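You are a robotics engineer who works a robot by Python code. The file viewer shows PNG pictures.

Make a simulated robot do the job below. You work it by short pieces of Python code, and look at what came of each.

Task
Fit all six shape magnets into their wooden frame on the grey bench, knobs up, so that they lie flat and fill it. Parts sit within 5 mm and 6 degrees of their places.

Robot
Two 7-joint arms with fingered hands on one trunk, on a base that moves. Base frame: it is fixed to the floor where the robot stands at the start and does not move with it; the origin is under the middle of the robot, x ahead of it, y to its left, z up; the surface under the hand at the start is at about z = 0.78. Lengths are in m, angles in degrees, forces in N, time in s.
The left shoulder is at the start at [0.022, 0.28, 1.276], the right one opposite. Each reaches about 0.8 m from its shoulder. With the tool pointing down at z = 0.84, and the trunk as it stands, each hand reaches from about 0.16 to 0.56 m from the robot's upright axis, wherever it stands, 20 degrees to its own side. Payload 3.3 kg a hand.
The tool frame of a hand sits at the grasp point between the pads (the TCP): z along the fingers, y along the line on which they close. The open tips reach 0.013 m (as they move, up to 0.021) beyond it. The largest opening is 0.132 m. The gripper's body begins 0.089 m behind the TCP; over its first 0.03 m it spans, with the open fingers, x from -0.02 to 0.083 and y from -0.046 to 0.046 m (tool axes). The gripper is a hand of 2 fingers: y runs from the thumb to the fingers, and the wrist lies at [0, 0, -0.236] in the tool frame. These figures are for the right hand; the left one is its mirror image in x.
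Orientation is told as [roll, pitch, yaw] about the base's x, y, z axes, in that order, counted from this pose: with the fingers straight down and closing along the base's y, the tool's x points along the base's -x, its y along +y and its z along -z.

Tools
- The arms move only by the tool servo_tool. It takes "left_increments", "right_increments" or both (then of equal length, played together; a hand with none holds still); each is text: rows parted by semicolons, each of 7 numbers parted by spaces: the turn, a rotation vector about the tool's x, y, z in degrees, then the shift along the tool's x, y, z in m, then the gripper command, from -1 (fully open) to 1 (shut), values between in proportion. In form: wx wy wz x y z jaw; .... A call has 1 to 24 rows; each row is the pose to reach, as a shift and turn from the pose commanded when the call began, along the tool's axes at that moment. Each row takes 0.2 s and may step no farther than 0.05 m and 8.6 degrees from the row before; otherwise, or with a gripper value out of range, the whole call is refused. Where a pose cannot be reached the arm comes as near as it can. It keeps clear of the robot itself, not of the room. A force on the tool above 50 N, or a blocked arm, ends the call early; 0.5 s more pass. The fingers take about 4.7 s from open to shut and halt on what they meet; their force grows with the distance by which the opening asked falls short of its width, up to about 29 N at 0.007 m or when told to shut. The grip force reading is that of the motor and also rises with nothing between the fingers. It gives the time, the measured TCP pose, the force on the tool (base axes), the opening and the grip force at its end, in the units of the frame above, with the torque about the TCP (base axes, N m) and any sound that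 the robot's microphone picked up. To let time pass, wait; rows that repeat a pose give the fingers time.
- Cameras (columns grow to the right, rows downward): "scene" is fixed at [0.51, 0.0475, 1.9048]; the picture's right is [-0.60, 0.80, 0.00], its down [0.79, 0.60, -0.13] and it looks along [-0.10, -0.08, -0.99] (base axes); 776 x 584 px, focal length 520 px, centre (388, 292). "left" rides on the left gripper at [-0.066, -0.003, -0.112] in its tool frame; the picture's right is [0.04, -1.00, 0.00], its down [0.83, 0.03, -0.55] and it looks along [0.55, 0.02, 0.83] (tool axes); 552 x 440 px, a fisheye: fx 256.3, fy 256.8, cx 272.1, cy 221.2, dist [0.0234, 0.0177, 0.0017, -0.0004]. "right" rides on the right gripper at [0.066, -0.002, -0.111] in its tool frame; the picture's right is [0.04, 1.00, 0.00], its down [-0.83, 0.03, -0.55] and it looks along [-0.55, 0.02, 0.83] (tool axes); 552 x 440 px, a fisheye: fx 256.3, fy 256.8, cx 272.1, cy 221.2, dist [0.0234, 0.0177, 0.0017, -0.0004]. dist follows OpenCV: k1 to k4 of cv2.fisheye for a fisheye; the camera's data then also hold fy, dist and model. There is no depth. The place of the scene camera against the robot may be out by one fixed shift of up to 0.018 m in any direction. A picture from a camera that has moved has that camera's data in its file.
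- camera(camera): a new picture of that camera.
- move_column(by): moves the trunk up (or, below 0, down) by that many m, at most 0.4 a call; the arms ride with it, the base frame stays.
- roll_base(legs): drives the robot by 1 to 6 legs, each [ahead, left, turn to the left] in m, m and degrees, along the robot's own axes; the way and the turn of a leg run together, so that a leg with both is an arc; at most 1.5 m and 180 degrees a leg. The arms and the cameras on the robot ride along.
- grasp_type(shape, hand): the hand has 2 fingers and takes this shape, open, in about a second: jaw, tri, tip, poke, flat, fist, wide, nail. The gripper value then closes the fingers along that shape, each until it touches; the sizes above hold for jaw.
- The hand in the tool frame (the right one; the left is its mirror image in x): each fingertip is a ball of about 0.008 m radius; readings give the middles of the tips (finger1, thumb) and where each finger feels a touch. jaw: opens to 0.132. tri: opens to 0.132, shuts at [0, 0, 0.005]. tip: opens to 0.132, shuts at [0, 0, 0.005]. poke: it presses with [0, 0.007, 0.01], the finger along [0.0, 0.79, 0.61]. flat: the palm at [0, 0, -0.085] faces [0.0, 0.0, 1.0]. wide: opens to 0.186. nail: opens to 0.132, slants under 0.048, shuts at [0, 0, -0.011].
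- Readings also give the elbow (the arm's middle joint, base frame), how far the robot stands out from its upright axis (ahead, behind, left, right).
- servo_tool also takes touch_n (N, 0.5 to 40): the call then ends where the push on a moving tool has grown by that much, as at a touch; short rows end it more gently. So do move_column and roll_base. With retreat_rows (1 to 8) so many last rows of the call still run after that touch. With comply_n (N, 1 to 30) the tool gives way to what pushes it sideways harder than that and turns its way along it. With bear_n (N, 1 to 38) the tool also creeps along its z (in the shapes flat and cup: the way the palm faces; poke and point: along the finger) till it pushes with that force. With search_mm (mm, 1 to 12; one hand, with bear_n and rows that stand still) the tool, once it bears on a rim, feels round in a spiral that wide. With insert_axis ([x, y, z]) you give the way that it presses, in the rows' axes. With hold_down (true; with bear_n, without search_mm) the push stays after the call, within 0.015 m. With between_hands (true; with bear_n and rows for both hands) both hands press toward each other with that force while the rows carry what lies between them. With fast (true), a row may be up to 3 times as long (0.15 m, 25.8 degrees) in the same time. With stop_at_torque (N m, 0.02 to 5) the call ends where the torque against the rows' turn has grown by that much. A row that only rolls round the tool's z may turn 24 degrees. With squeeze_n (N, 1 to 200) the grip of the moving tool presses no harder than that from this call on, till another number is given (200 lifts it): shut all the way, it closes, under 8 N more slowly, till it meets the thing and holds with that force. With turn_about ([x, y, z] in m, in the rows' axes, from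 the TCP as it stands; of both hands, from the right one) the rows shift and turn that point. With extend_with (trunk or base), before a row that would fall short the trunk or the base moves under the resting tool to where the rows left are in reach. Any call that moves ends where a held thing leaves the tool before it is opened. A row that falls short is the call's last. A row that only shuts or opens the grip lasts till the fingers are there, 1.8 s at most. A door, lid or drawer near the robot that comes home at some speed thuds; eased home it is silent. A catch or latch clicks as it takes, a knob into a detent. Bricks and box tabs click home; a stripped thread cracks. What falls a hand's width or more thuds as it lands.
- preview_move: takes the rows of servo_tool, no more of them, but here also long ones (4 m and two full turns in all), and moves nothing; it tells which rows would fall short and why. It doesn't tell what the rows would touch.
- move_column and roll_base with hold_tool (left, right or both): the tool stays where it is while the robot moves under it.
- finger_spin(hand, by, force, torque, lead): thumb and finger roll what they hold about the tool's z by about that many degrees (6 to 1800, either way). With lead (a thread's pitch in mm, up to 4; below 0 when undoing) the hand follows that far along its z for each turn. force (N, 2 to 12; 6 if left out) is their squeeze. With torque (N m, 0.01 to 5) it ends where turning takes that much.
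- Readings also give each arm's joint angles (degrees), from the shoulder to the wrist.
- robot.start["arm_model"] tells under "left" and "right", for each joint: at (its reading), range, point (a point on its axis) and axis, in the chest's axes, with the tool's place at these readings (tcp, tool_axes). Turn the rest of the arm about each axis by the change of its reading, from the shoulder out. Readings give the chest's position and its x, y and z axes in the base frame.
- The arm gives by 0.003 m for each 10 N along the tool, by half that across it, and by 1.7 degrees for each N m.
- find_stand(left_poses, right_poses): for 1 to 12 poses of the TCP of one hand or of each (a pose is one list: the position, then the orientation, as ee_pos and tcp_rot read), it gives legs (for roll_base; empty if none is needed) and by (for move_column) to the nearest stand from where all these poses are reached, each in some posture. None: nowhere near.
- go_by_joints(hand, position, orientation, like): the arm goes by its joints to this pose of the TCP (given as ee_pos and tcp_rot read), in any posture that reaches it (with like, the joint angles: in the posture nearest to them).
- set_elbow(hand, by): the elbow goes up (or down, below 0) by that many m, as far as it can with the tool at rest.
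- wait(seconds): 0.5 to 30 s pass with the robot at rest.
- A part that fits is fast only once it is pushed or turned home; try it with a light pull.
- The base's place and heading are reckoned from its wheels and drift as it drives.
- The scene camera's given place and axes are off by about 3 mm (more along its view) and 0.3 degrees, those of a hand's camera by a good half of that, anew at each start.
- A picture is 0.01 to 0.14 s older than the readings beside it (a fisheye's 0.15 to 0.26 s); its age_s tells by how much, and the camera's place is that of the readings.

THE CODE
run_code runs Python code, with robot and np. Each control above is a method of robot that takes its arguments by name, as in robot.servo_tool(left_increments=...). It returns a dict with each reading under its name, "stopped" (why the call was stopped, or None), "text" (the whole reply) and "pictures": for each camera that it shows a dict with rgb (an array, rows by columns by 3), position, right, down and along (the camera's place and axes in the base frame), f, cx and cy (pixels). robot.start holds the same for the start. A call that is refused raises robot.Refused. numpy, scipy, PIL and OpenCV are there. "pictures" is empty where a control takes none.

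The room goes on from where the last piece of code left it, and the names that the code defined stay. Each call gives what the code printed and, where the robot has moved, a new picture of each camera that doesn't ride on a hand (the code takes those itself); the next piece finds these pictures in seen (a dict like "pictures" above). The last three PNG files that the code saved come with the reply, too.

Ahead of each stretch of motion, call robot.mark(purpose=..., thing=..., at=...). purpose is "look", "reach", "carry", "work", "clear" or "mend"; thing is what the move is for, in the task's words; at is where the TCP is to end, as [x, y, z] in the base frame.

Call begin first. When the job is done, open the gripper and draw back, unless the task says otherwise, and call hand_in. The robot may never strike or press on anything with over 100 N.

Request:
begin()

```text
The code runs in /workdir/runs/start0.
time: 0.0
left_ee_pos: [0.4128, 0.1765, 1.1117]
left_tcp_rot: [0.0, 0.2, 0.0]
left_wrist_force: [0.4, -0.5, -0.5]
left_moment: [0.01, 0.02, 0.0]
left_gripper_width: 0.1319
left_grip_force: 0.0
left_shape: jaw
left_fingertips: [[0.0, 0.0745, 0.0041], [-0.0002, -0.0749, 0.0051]]
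left_joint angles: [131.8, 12.9, -124.4, 92.9, -64.4, 38.6, -103.5]
left_elbow: [0.2485, 0.3229, 1.4539]
right_ee_pos: [0.379, -0.1562, 1.0486]
right_tcp_rot: [0.0, 0.0, 0.0]
right_wrist_force: [-0.2, -0.7, -0.3]
right_moment: [0.03, 0.02, -0.01]
right_gripper_width: 0.1315
right_grip_force: 0.2
right_shape: jaw
right_fingertips: [[0.0004, 0.0736, 0.0048], [0.0003, -0.0734, 0.0054]]
right_joint angles: [124.3, 13.7, -120.6, 104.3, -61.0, 26.3, 88.6]
right_elbow: [0.2713, -0.3247, 1.4264]
trunk travel left (down, up): [-0.557, 0.204]
robot x, y, heading: [-0.004, -0.0007, -0.1]
stands out: [0.505, 0.28, 0.391, 0.388]
chest position: [0.0068, -0.0001, 1.2766]
chest axes: [[0.9999, 0.0, -0.0135], [0.0, 1.0, 0.0], [0.0135, 0.0, 0.9999]]
at 0 s; pictures: scene
```

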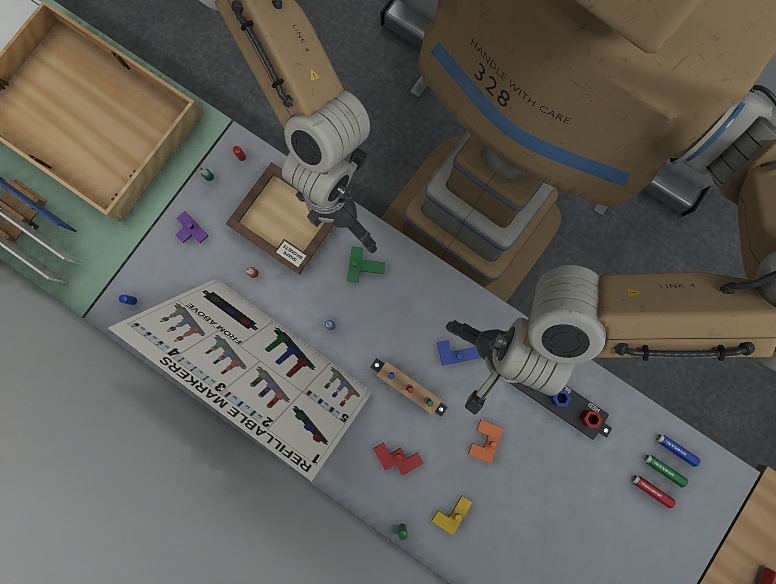

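```python
from PIL import Image
import cv2, os
print(robot.start.keys())
p=robot.start['pictures']['scene']
print({k:v for k,v in p.items() if k!='rgb'})
im=Image.fromarray(p['rgb'])
im.crop((150,130,430,340)).resize((1400,1050),Image.LANCZOS).save('a.png')
L=robot.camera(camera='left'); R=robot.camera(camera='right')
print(L['text']); 
for n,x in (('left',L),('right',R)):
    q=x['pictures'][n]
    print({k:v for k,v in q.items() if k!='rgb'})
    Image.fromarray(q['rgb']).resize((1104,880),Image.LANCZOS).save(n+'.png')
print(robot.start['arm_model'])
```

```text
dict_keys(['stopped', 'text', 'time', 'left_ee_pos', 'left_tcp_rot', 'left_wrist_force', 'left_moment', 'left_gripper_width', 'left_grip_force', 'left_shape', 'left_fingertips', 'left_joint angles', 'left_elbow', 'right_ee_pos', 'right_tcp_rot', 'right_wrist_force', 'right_moment', 'right_gripper_width', 'right_grip_force', 'right_shape', 'right_fingertips', 'right_joint angles', 'right_elbow', 'trunk travel left (down, up)', 'robot x, y, heading', 'stands out', 'chest position', 'chest axes', 'pictures', 'arm_model'])
{'position': array([0.51  , 0.0475, 1.9048]), 'right': array([-0.6031,  0.7977,  0.    ]), 'down': array([ 0.7909,  0.5979, -0.1304]), 'along': array([-0.104 , -0.0786, -0.9915]), 'f': 520.1, 'cx': 388.0, 'cy': 292.0, 'age_s': 0.064}
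taken
{'position': array([0.4795, 0.174 , 1.2225]), 'right': array([-0.0395, -0.9993, -0.0012]), 'down': array([-0.8319,  0.0323,  0.554 ]), 'along': array([-0.5535,  0.0229, -0.8326]), 'f': 256.3, 'cx': 272.1, 'cy': 221.2, 'fy': 256.8, 'dist': array([ 0.0234,  0.0177,  0.0017, -0.0004]), 'model': 'fisheye', 'age_s': 0.195}
{'position': array([ 0.3133, -0.1575,  1.1609]), 'right': array([-3.950e-02,  9.992e-01,  1.000e-04]), 'down': array([0.8331, 0.0329, 0.5522]), 'along': array([ 0.5517,  0.0219, -0.8337]), 'f': 256.3, 'cx': 272.1, 'cy': 221.2, 'fy': 256.8, 'dist': array([ 0.0234,  0.0177,  0.0017, -0.0004]), 'model': 'fisheye', 'age_s': 0.234}
{'left': {'at': [131.79, 12.87, -124.4, 92.89, -64.45, 38.64, -103.47], 'range': [[-66.0, 170.0], [-23.0, 147.0], [-147.0, 147.0], [2.0, 144.0], [-84.0, 84.0], [-115.0, 115.0], [-172.0, 172.0]], 'point': [[0.0149, 0.2141, 0.0009], [0.0149, 0.2802, 0.0009], [0.0782, 0.2996, 0.0579], [0.2404, 0.3223, 0.1826], [0.3562, 0.1661, 0.1354], [0.4, 0.1764, 0.0808], [0.4009, 0.1764, 0.0258]], 'axis': [[0.0, -1.0, 0.0], [-0.6694, 0.0, 0.7429], [-0.7243, -0.2227, -0.6526], [0.4588, 0.5508, -0.6972], [-0.7493, -0.1819, -0.6368], [-0.2329, 0.9725, -0.0036], [-0.0164, -0.0002, 0.9999]], 'slides': [False, False, False, False, False, False, False], 'tcp': [0.4039, 0.1765, -0.1555], 'tool_axes': [[-0.9999, 0.0, -0.0164], [0.0, 1.0, 0.0002], [0.0164, 0.0002, -0.9999]]}, 'right': {'at': [124.29, 13.65, -120.63, 104.33, -60.98, 26.33, 88.61], 'range': [[-66.0, 170.0], [-23.0, 147.0], [-147.0, 147.0], [2.0, 144.0], [-84.0, 84.0], [-115.0, 115.0], [-172.0, 172.0]], 'point': [[0.0149, -0.2142, 0.0009], [0.0149, -0.2803, 0.0009], [0.0849, -0.3009, 0.049], [0.261, -0.3253, 0.1527], [0.3344, -0.1539, 0.0802], [0.3668, -0.1548, 0.0173], [0.3677, -0.1548, -0.0377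]], 'axis': [[0.0, -1.0, 0.0], [0.5667, 0.0, -0.8239], [0.8007, -0.236, 0.5507], [-0.3885, 0.4951, 0.7771], [0.8886, -0.0217, 0.4581], [0.0246, 0.9997, -0.0003], [0.0163, -0.0007, -0.9999]], 'slides': [False, False, False, False, False, False, False], 'tcp': [0.3706, -0.1549, -0.2191], 'tool_axes': [[-0.9999, 0.0003, -0.0163], [0.0003, 1.0, -0.0007], [0.0163, -0.0007, -0.9999]]}}
at 0 s; pictures: a.png, left.png, right.png
```

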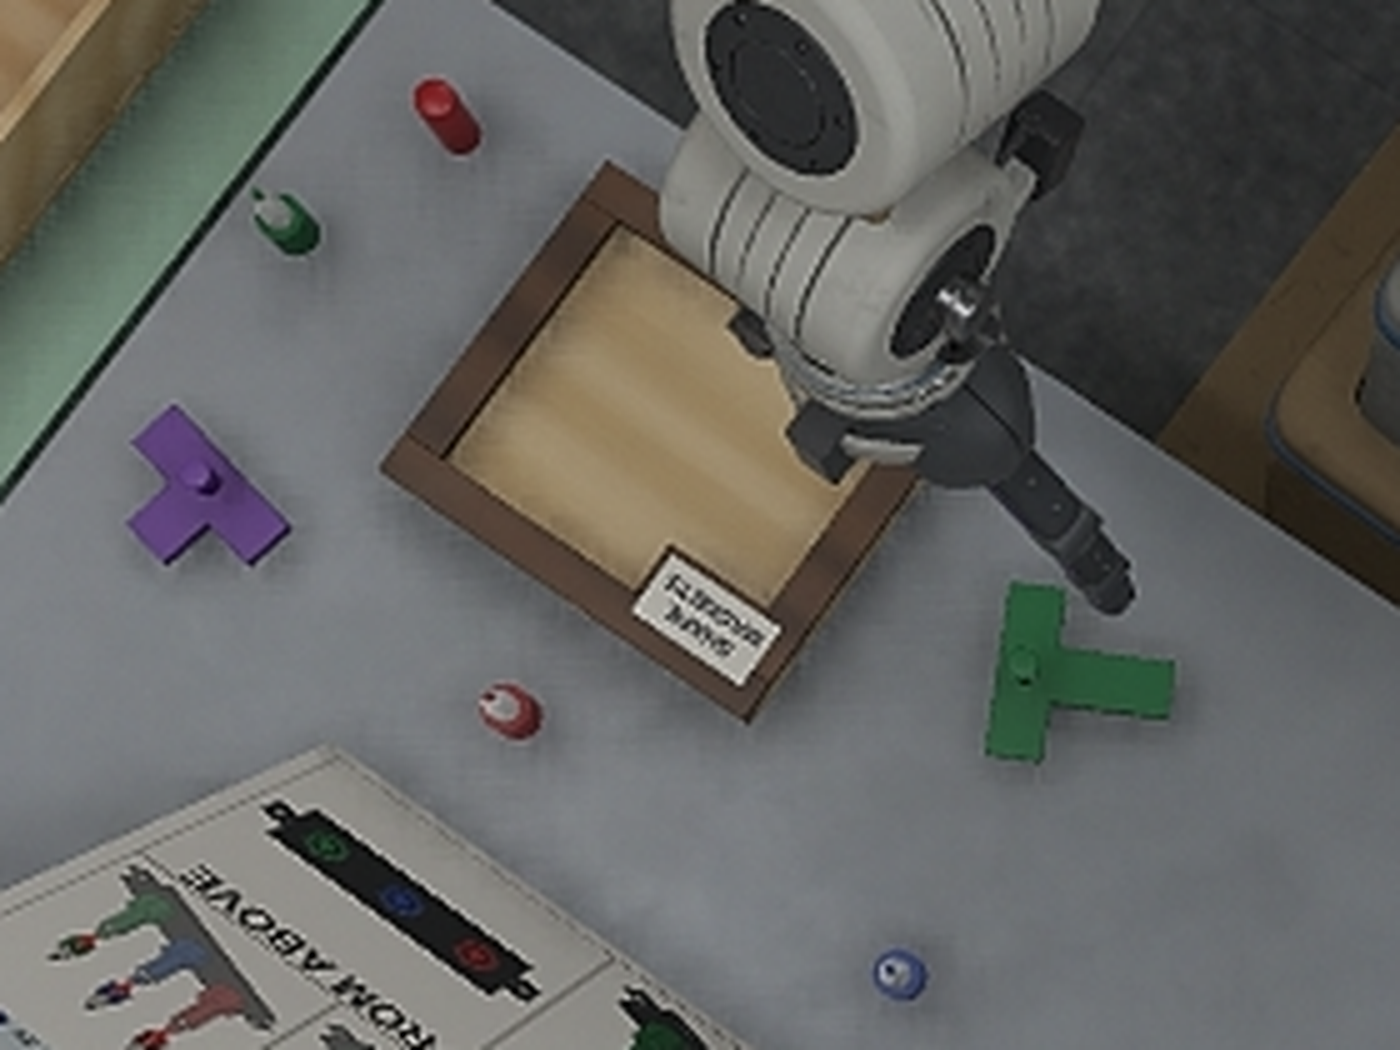

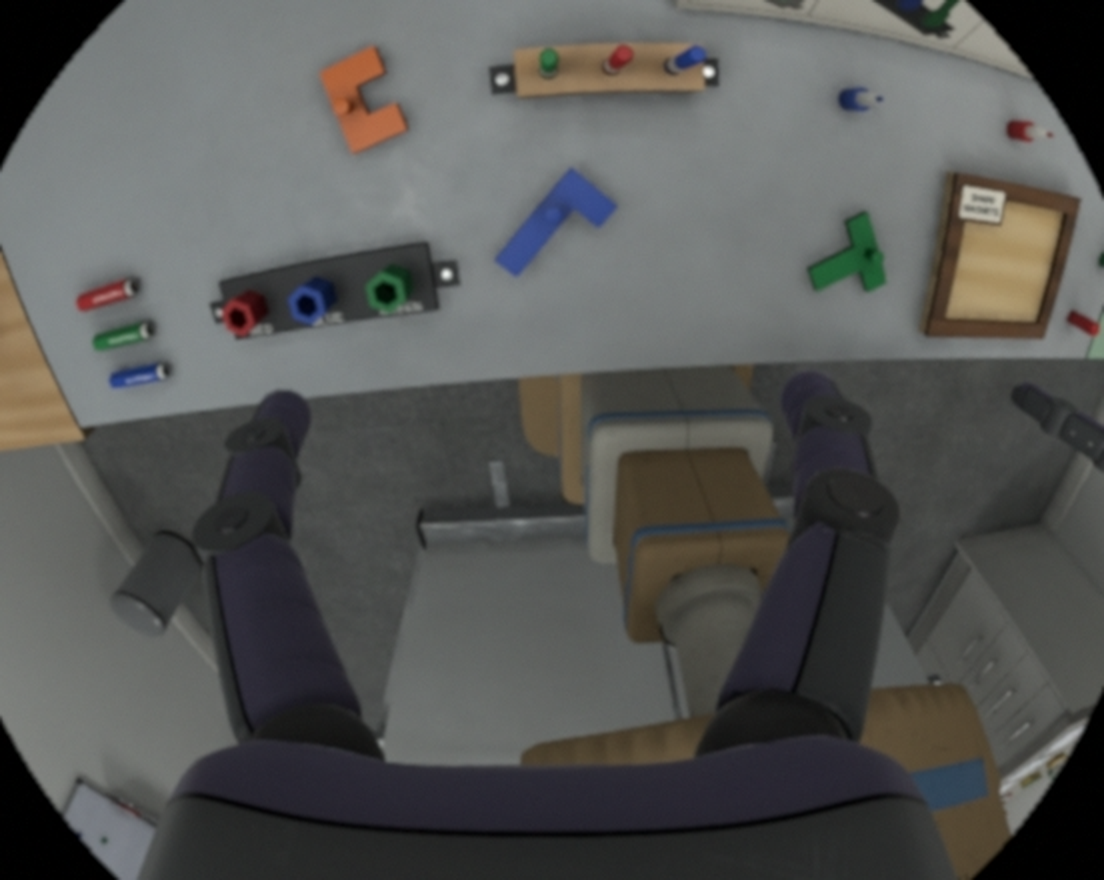

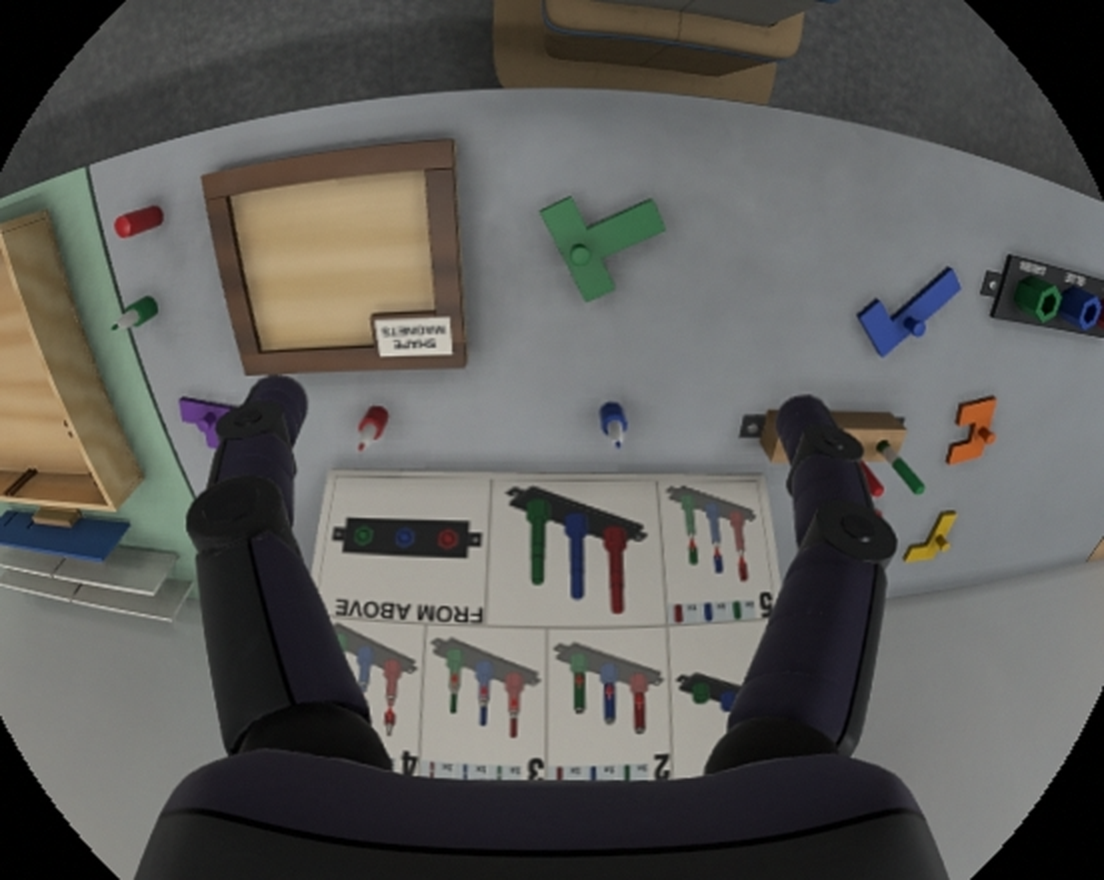

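```python
from PIL import ImageDraw
def project(p,P):
    P=np.asarray(P,float); d=P-p['position']
    x=d@p['right'];y=d@p['down'];z=d@p['along']
    if p.get('model')=='fisheye':
        r=np.hypot(x,y); th=np.arctan2(r,z); k=p['dist']
        td=th*(1+k[0]*th**2+k[1]*th**4+k[2]*th**6+k[3]*th**8)
        s=td/np.maximum(r,1e-12)
        return np.stack([p['cx']+p['f']*x*s,p['cy']+p['fy']*y*s],-1)
    return np.stack([p['cx']+p['f']*x/z,p['cy']+p['f']*y/z],-1)
def ray(p,uv):
    uv=np.asarray(uv,float)
    if p.get('model')=='fisheye':
        a=(uv[...,0]-p['cx'])/p['f'];b=(uv[...,1]-p['cy'])/p['fy']
        td=np.hypot(a,b);th=td.copy();k=p['dist']
        for i in range(30):
            f=th*(1+k[0]*th**2+k[1]*th**4+k[2]*th**6+k[3]*th**8)-td
            df=1+3*k[0]*th**2+5*k[1]*th**4+7*k[2]*th**6+9*k[3]*th**8
            th=th-f/df
        s=np.sin(th)/np.maximum(td,1e-12)
        x,y,z=a*s,b*s,np.cos(th)
    else:
        x=(uv[...,0]-p['cx'])/p['f'];y=(uv[...,1]-p['cy'])/p['f'];z=np.ones_like(x)
    d=x[...,None]*p['right']+y[...,None]*p['down']+z[...,None]*p['along']
    return d/np.linalg.norm(d,axis=-1,keepdims=True)
def onplane(p,uv,z):
    d=ray(p,uv); t=(z-p['position'][2])/d[...,2]
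    return p['position']+d*t[...,None]
def ortho(p,x0,x1,y0,y1,z,res=0.0005,grid=0.05,interp=cv2.INTER_CUBIC):
    # picture up = +x, picture left = +y
    xs=np.arange(x1,x0,-res); ys=np.arange(y1,y0,-res)
    X,Y=np.meshgrid(xs,ys,indexing='ij')
    uv=project(p,np.stack([X,Y,np.full_like(X,z)],-1)).astype(np.float32)
    o=cv2.remap(p['rgb'],uv[...,0],uv[...,1],interp)
    im=Image.fromarray(o)
    if grid:
        d=ImageDraw.Draw(im)
        for gx in np.arange(np.ceil(x0/grid)*grid,x1,grid):
            r=(x1-gx)/res; d.line([(0,r),(12,r)],fill='yellow'); d.text((14,r-5),'%.2f'%gx,fill='yellow')
            for gy in np.arange(np.ceil(y0/grid)*grid,y1,grid):
                c=(y1-gy)/res; d.line([(c-3,r),(c+3,r)],fill='yellow'); d.line([(c,r-3),(c,r+3)],fill='yellow')
        for gy in np.arange(np.ceil(y0/grid)*grid,y1,grid):
            c=(y1-gy)/res; d.text((c-12,2),'%.2f'%gy,fill='yellow')
    return im
S0=robot.start['pictures']['scene'];L0=L['pictures']['left'];R0=R['pictures']['right']
ortho(S0,0.2,0.8,-0.55,0.5,0.785,0.0007).save('a.png')
ortho(L0,0.2,0.8,-0.55,0.5,0.785,0.0007).save('b.png')
ortho(R0,0.2,0.8,-0.55,0.5,0.785,0.0007).save('c.png')
```

```text
at 0 s; pictures: a.png, b.png, c.png
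```

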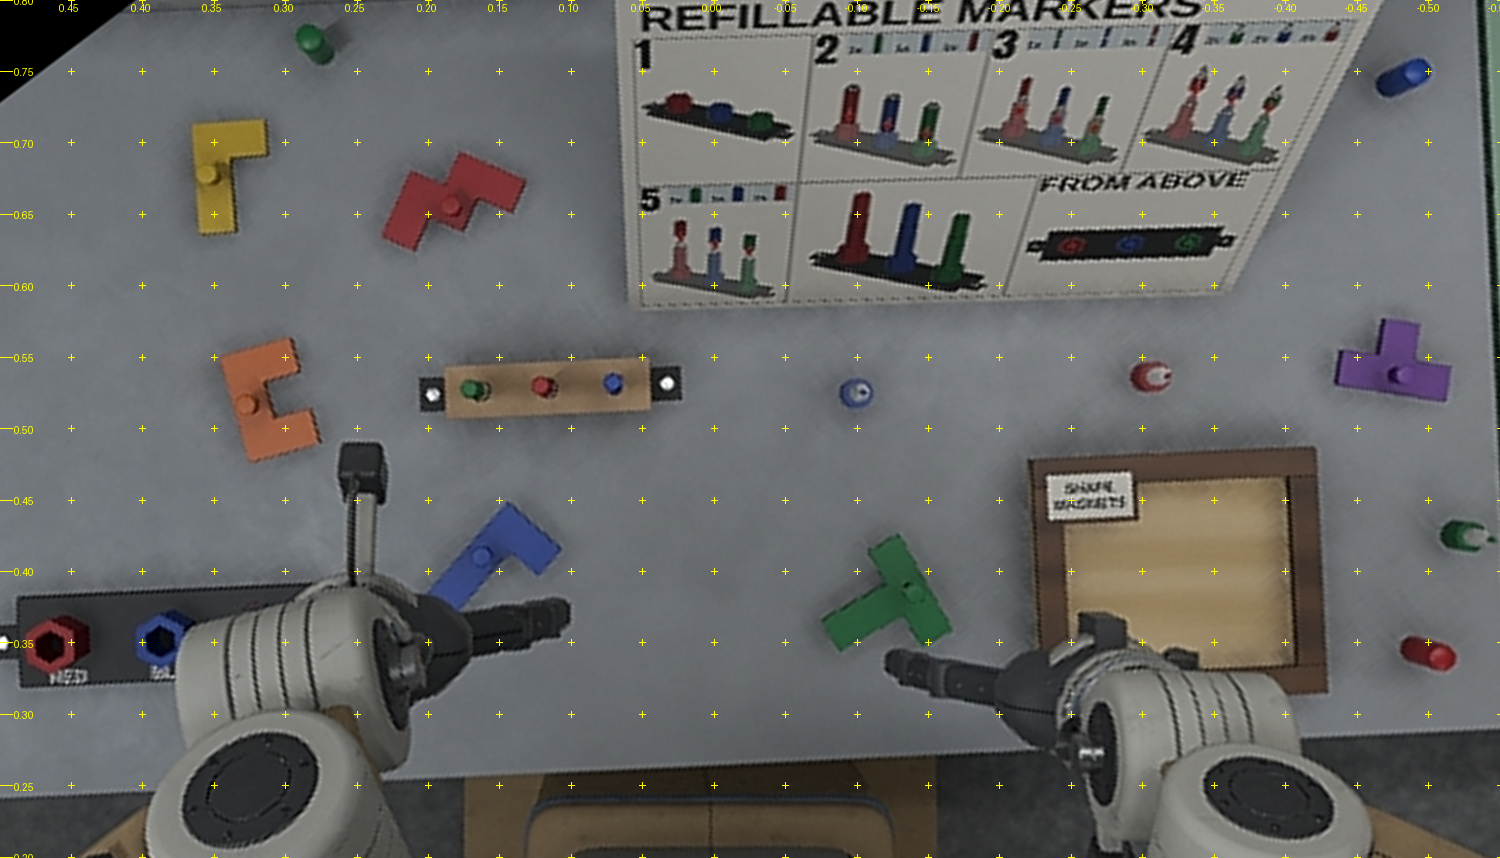

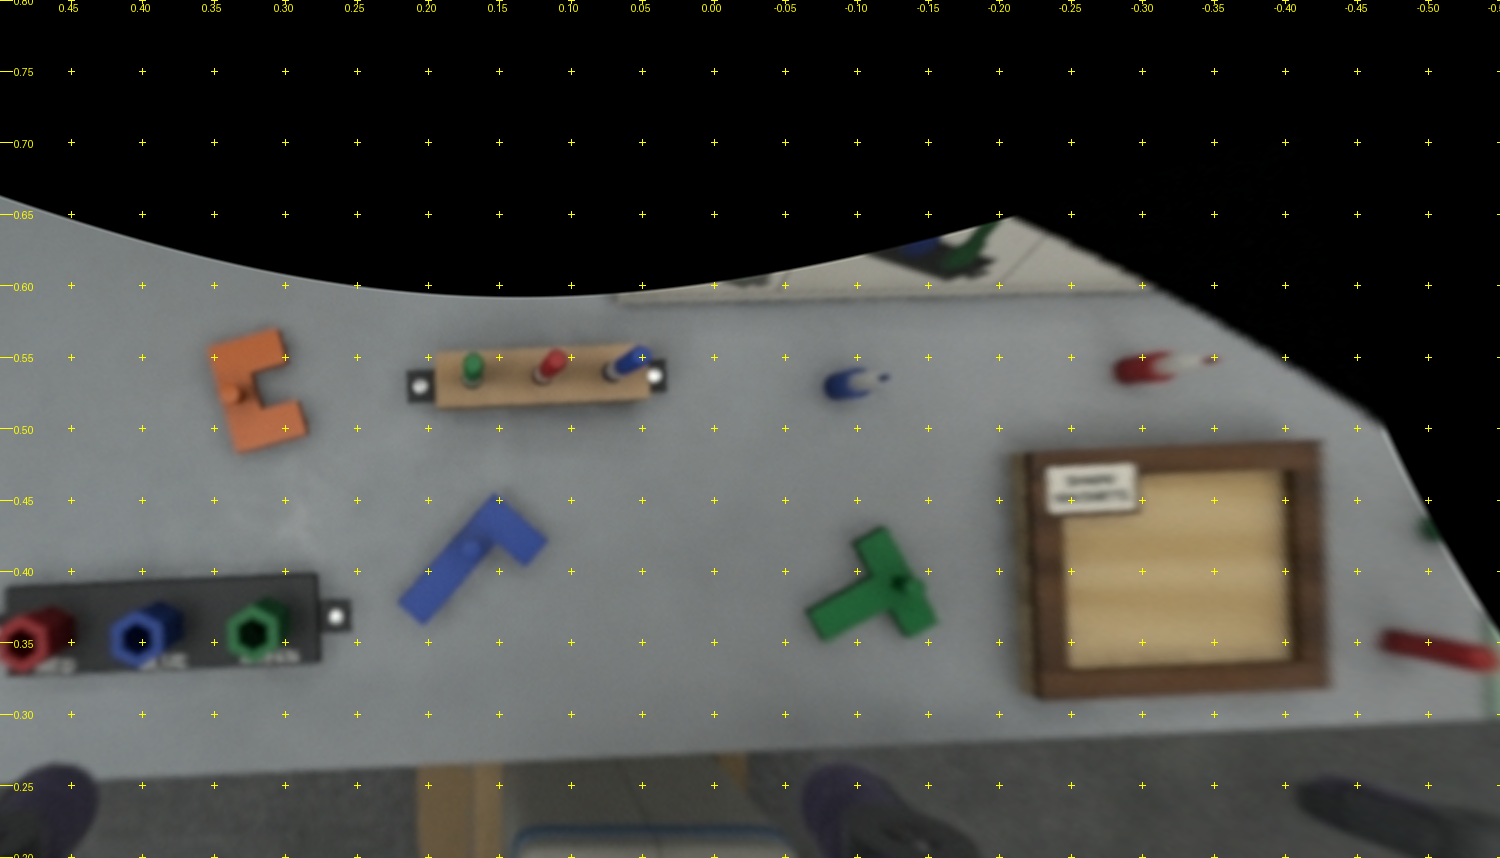

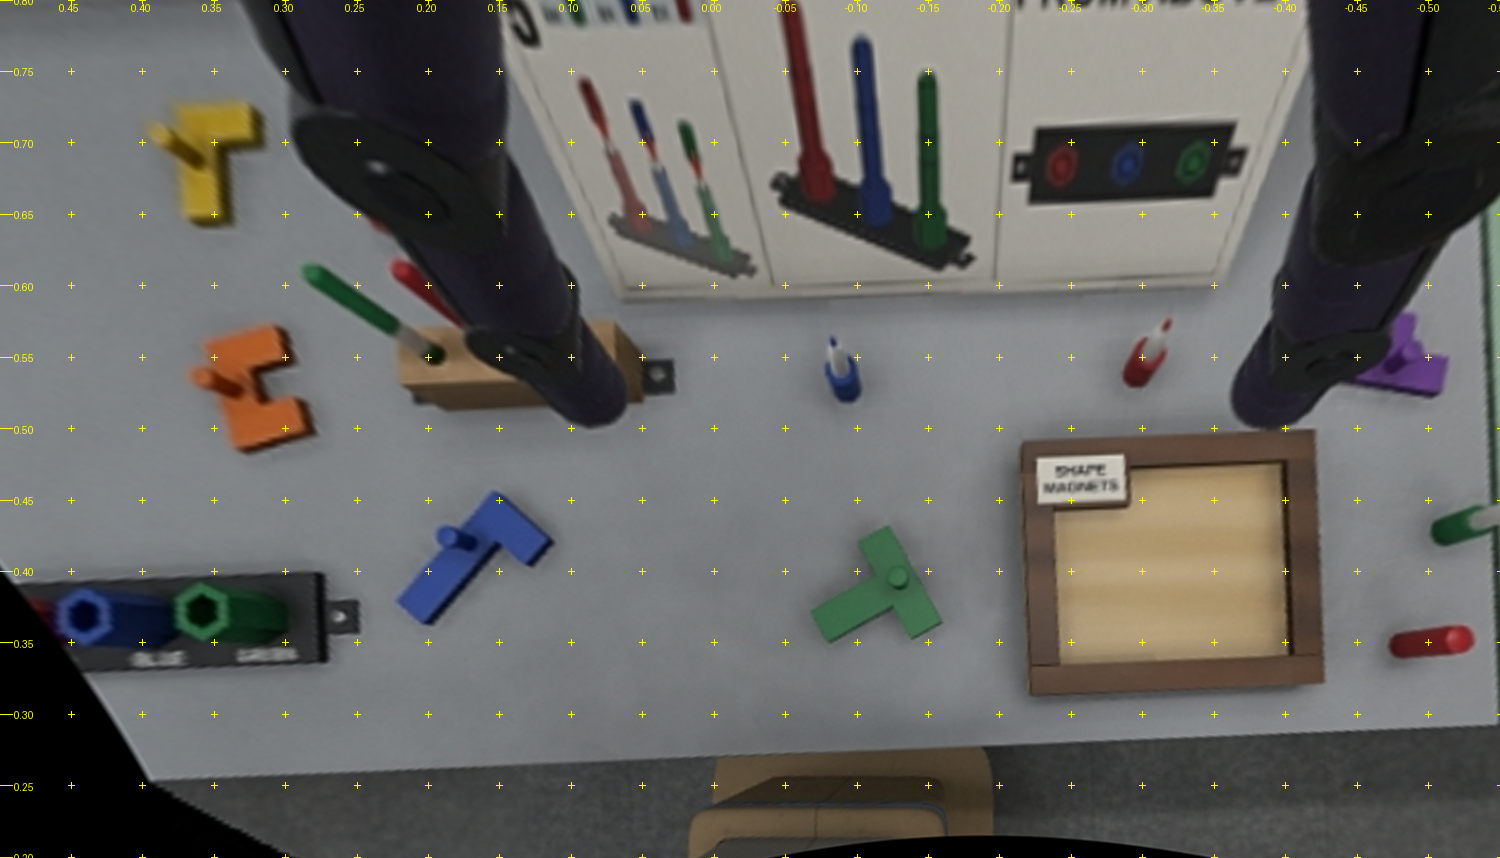

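```python
# cells (r,c) relative to knob; r down(-x), c right(-y)
SH={'yellow':[(-1,0),(-1,1),(0,0),(1,0)],
'purple':[(-1,0),(0,-1),(0,0),(0,1)],
'red':[(1,-1),(0,-1),(0,0),(-1,0),(-1,1)],
'orange':[(-1,0),(-1,1),(0,0),(1,0),(1,1)],
'blue':[(-1,0),(-1,1),(0,0),(1,0),(2,0)],
'green':[(0,-1),(0,0),(0,1),(1,0),(2,0)]}
def rotc(cs,k):
    for i in range(k%4): cs=[(-c,r) for r,c in cs]  # ccw by 90
    return cs
free={(r,c) for r in range(5) for c in range(6)}-{(0,0),(0,1)}
sols=[]
def solve(fr,left,cur):
    if not left: sols.append(dict(cur));return
    t=min(fr)
    for n in left:
        for k in range(4):
            cs=rotc(SH[n],k); m=min(cs); o=(t[0]-m[0],t[1]-m[1])
            s={(r+o[0],c+o[1]) for r,c in cs}
            if s<=fr: solve(fr-s,[x for x in left if x!=n],cur+[(n,(k,o))])
solve(free,list(SH),[])
for s in sols:
    g=[['#']*6 for _ in range(5)]
    for n,(k,o) in s.items():
        for r,c in rotc(SH[n],k): g[r+o[0]][c+o[1]]=n[0].upper() if (r,c)==(0,0) else n[0]
    print(s);print('\n'.join(' '.join(r) for r in g))
Image.fromarray(R0['rgb']).crop((85,55,345,205)).resize((1560,900),Image.BICUBIC).save('a.png')
Image.fromarray(R0['rgb']).crop((400,110,552,300)).resize((912,1140),Image.BICUBIC).save('b.png')
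Image.fromarray(S0['rgb']).crop((350,320,560,560)).resize((1050,1200),Image.BICUBIC).save('c.png')
```

```text
{'green': (3, (1, 2)), 'orange': (3, (0, 4)), 'red': (2, (2, 3)), 'yellow': (0, (3, 0)), 'purple': (1, (3, 5)), 'blue': (1, (4, 2))}
# # g o O o
g g G o r o
y y g R r p
Y b r r p P
y b B b b p
at 0 s; pictures: a.png, b.png, c.png
```

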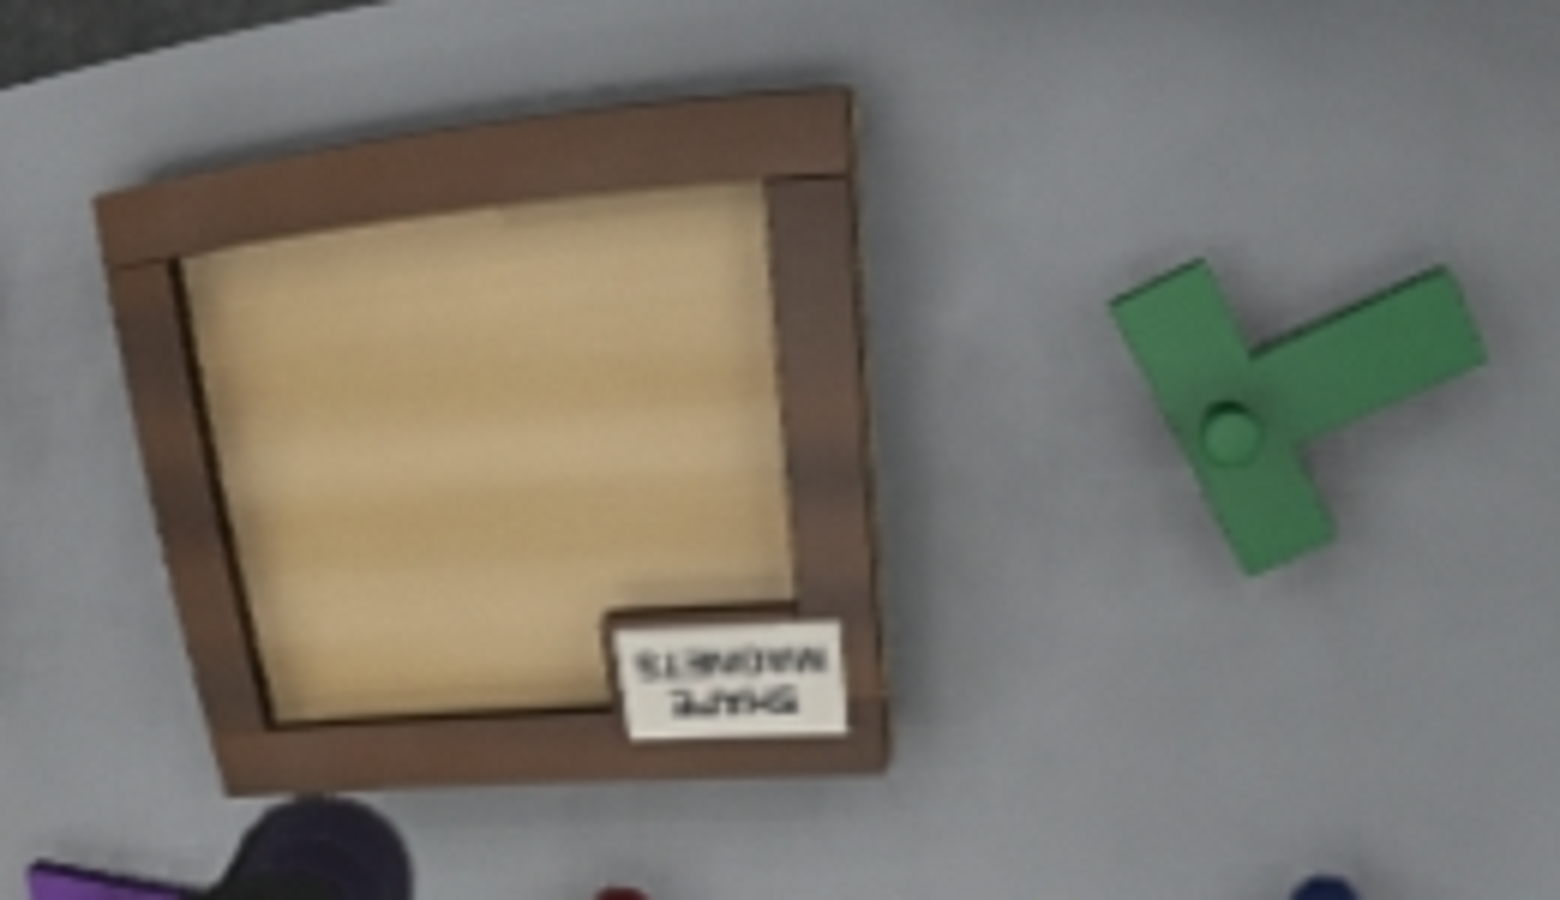

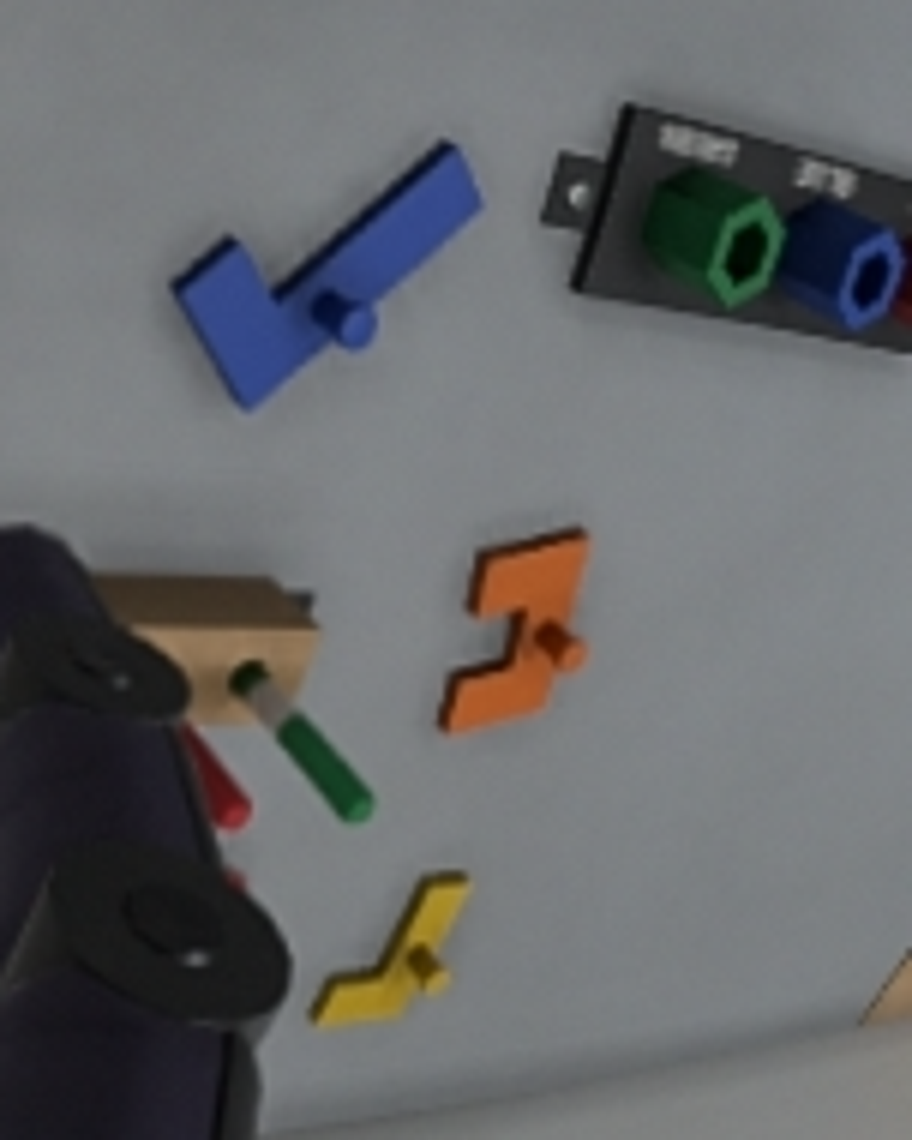

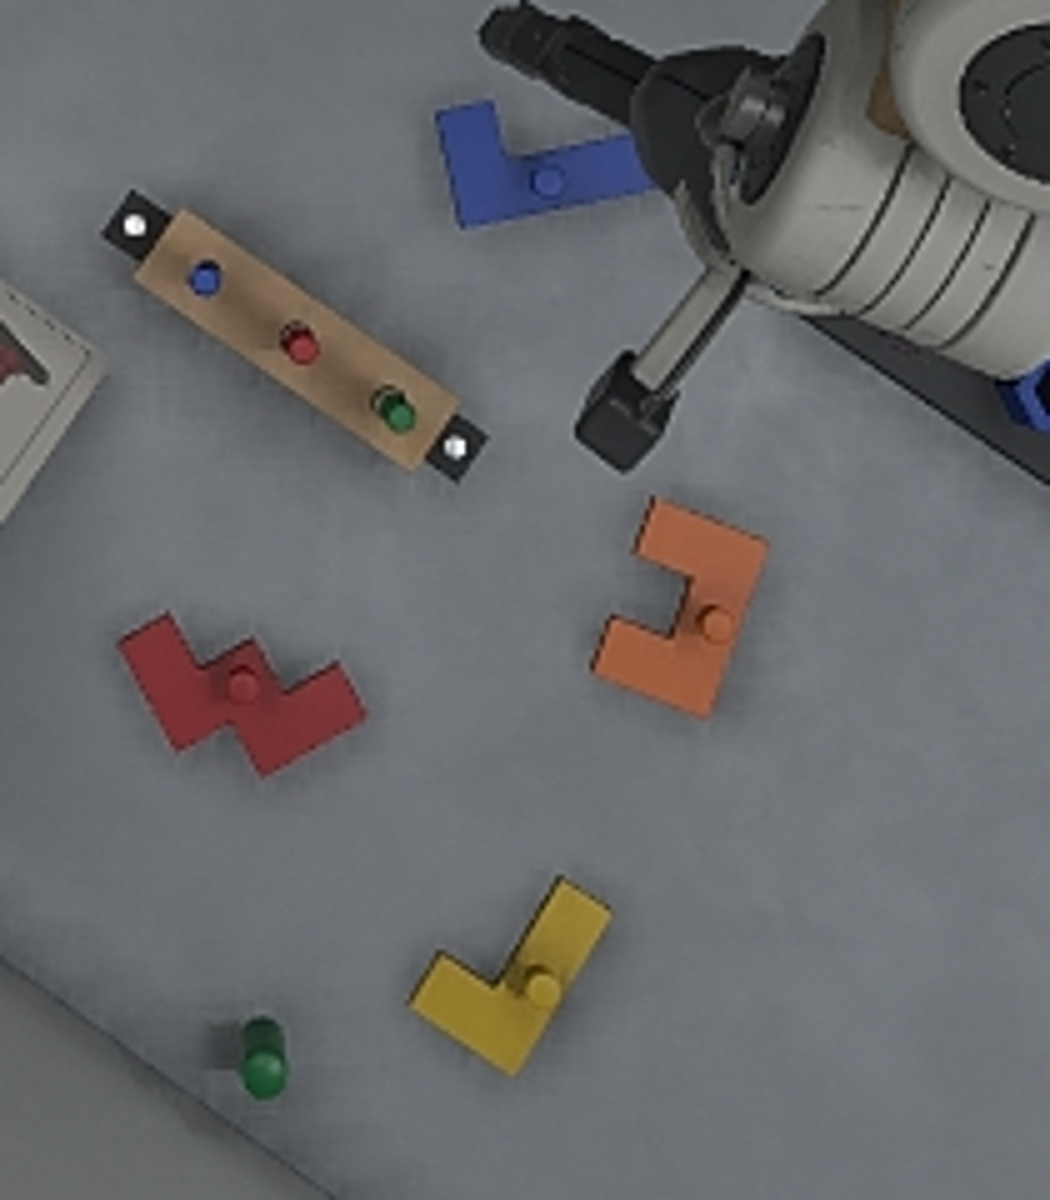

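```python
def tri(obs):
    A=np.zeros((3,3));b=np.zeros(3)
    for p,uv in obs:
        d=ray(p,np.array(uv,float));M=np.eye(3)-np.outer(d,d);A+=M;b+=M@p['position']
    X=np.linalg.solve(A,b)
    return X.round(4),[np.round(project(p,X)-uv,1) for p,uv in obs]
def o2uv(p,c,r): return project(p,np.array([0.8-r*0.0007,0.5-c*0.0007,0.785]))
for nm,l,r in [('green c',(826,641),(830,642)),('green c2',(884,526),(888,526)),('blue',(496,494),(496,492)),('frame BR',(1332,687),(1324,682)),('frame TR',(1322,440),(1315,430)),('frame BL',(1038,700),(1031,695)),('blueknob',(470,548),(447,537)),('orangeknob',(230,395),(201,376)),('stick',(473,365),(313,273)),('redtip',(1219,360),(1169,321)),('bluetip',(888,377),(832,338))]:
    print(nm,tri([(L0,o2uv(L0,*l)),(R0,o2uv(R0,*r))]))
for nm,kw in [('purple+frame',dict(right_poses=[[0.545,-0.475,0.80,0,0,0],[0.38,-0.39,0.81,0,0,99],[0.39,-0.128,0.80,0,0,0]])),
   ('yellow',dict(left_poses=[[0.685,0.36,0.80,0,0,90]])),
   ('red',dict(left_poses=[[0.66,0.19,0.80,0,0,180]])),
   ('orange',dict(left_poses=[[0.52,0.335,0.80,0,0,180]])),
   ('left frame',dict(left_poses=[[0.46,-0.36,0.81,0,0,90]])),
   ('right blue+frame',dict(right_poses=[[0.415,0.17,0.80,0,0,0],[0.35,-0.31,0.81,0,0,137]])),
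   ('right red+frame',dict(right_poses=[[0.66,0.19,0.80,0,0,156],[0.40,-0.33,0.81,0,0,0]])),
   ]:
    print(nm,robot.find_stand(**kw)['text'])
```

```text
green c (array([ 0.3506, -0.0802,  0.7817]), [array([ 0.1, -0.1]), array([ 0.1, -0.2])])
green c2 (array([ 0.4321, -0.121 ,  0.7822]), [array([ 0.2, -0.3]), array([ 0.2, -0.4])])
blue (array([0.4548, 0.1525, 0.7857]), [array([ 0.2, -0.3]), array([ 0.2, -0.3])])
frame BR (array([ 0.3223, -0.4207,  0.7935]), [array([ 0., -0.]), array([ 0. , -0.1])])
frame TR (array([ 0.4925, -0.4118,  0.796 ]), [array([ 0.4, -0.2]), array([ 0.3, -0.6])])
frame BL (array([ 0.3131, -0.2203,  0.7921]), [array([ 0.1, -0.2]), array([ 0.1, -0.3])])
blueknob (array([0.4189, 0.1711, 0.8025]), [array([ 0., -0.]), array([ 0., -0.])])
orangeknob (array([0.5226, 0.3301, 0.8069]), [array([ 0.3, -0.9]), array([ 0.5, -0.5])])
stick (array([0.5317, 0.1692, 0.8812]), [array([ 0.6, -1.2]), array([ 0.6, -0.7])])
redtip (array([ 0.5413, -0.2974,  0.8323]), [array([ 0.4, -0.2]), array([ 0.3, -0.5])])
bluetip (array([ 0.5311, -0.0912,  0.8315]), [array([ 0.6, -0.5]), array([ 0.4, -0.7])])
purple+frame legs: [[0.075, -0.075, 0.0]]
by: -0.2
yellow legs: [[0.15, 0.0, 0.0], [0.0, 0.0, -15.0]]
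by: -0.2
red legs: [[0.075, 0.0, 0.0], [0.0, 0.0, -30.0]]
by: -0.1
orange legs: [[0.075, 0.0, 0.0]]
by: -0.1
left frame legs: [[0.075, -0.3, 0.0], [0.0, 0.0, -15.0]]
by: -0.1
right blue+frame legs: [[0.075, 0.15, 0.0], [0.0, 0.0, 15.0]]
by: 0.0
right red+frame legs: [[0.15, 0.15, 0.0], [0.0, 0.0, 30.0]]
by: -0.2
at 0 s; pictures: scene
```

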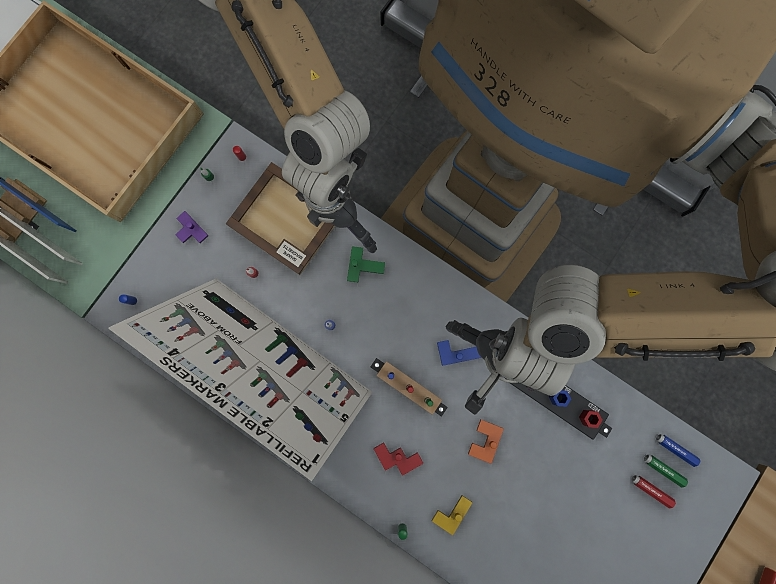

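```python
Image.fromarray(S0['rgb']).crop((360,100,600,320)).resize((1200,1100),Image.BICUBIC).save('a.png')
Image.fromarray(L0['rgb']).crop((180,160,480,400)).resize((1200,960),Image.BICUBIC).save('b.png')
Image.fromarray(R0['rgb']).crop((220,0,430,70)).resize((1260,420),Image.BICUBIC).save('c.png')
```

```text
at 0 s; pictures: a.png, b.png, c.png
```

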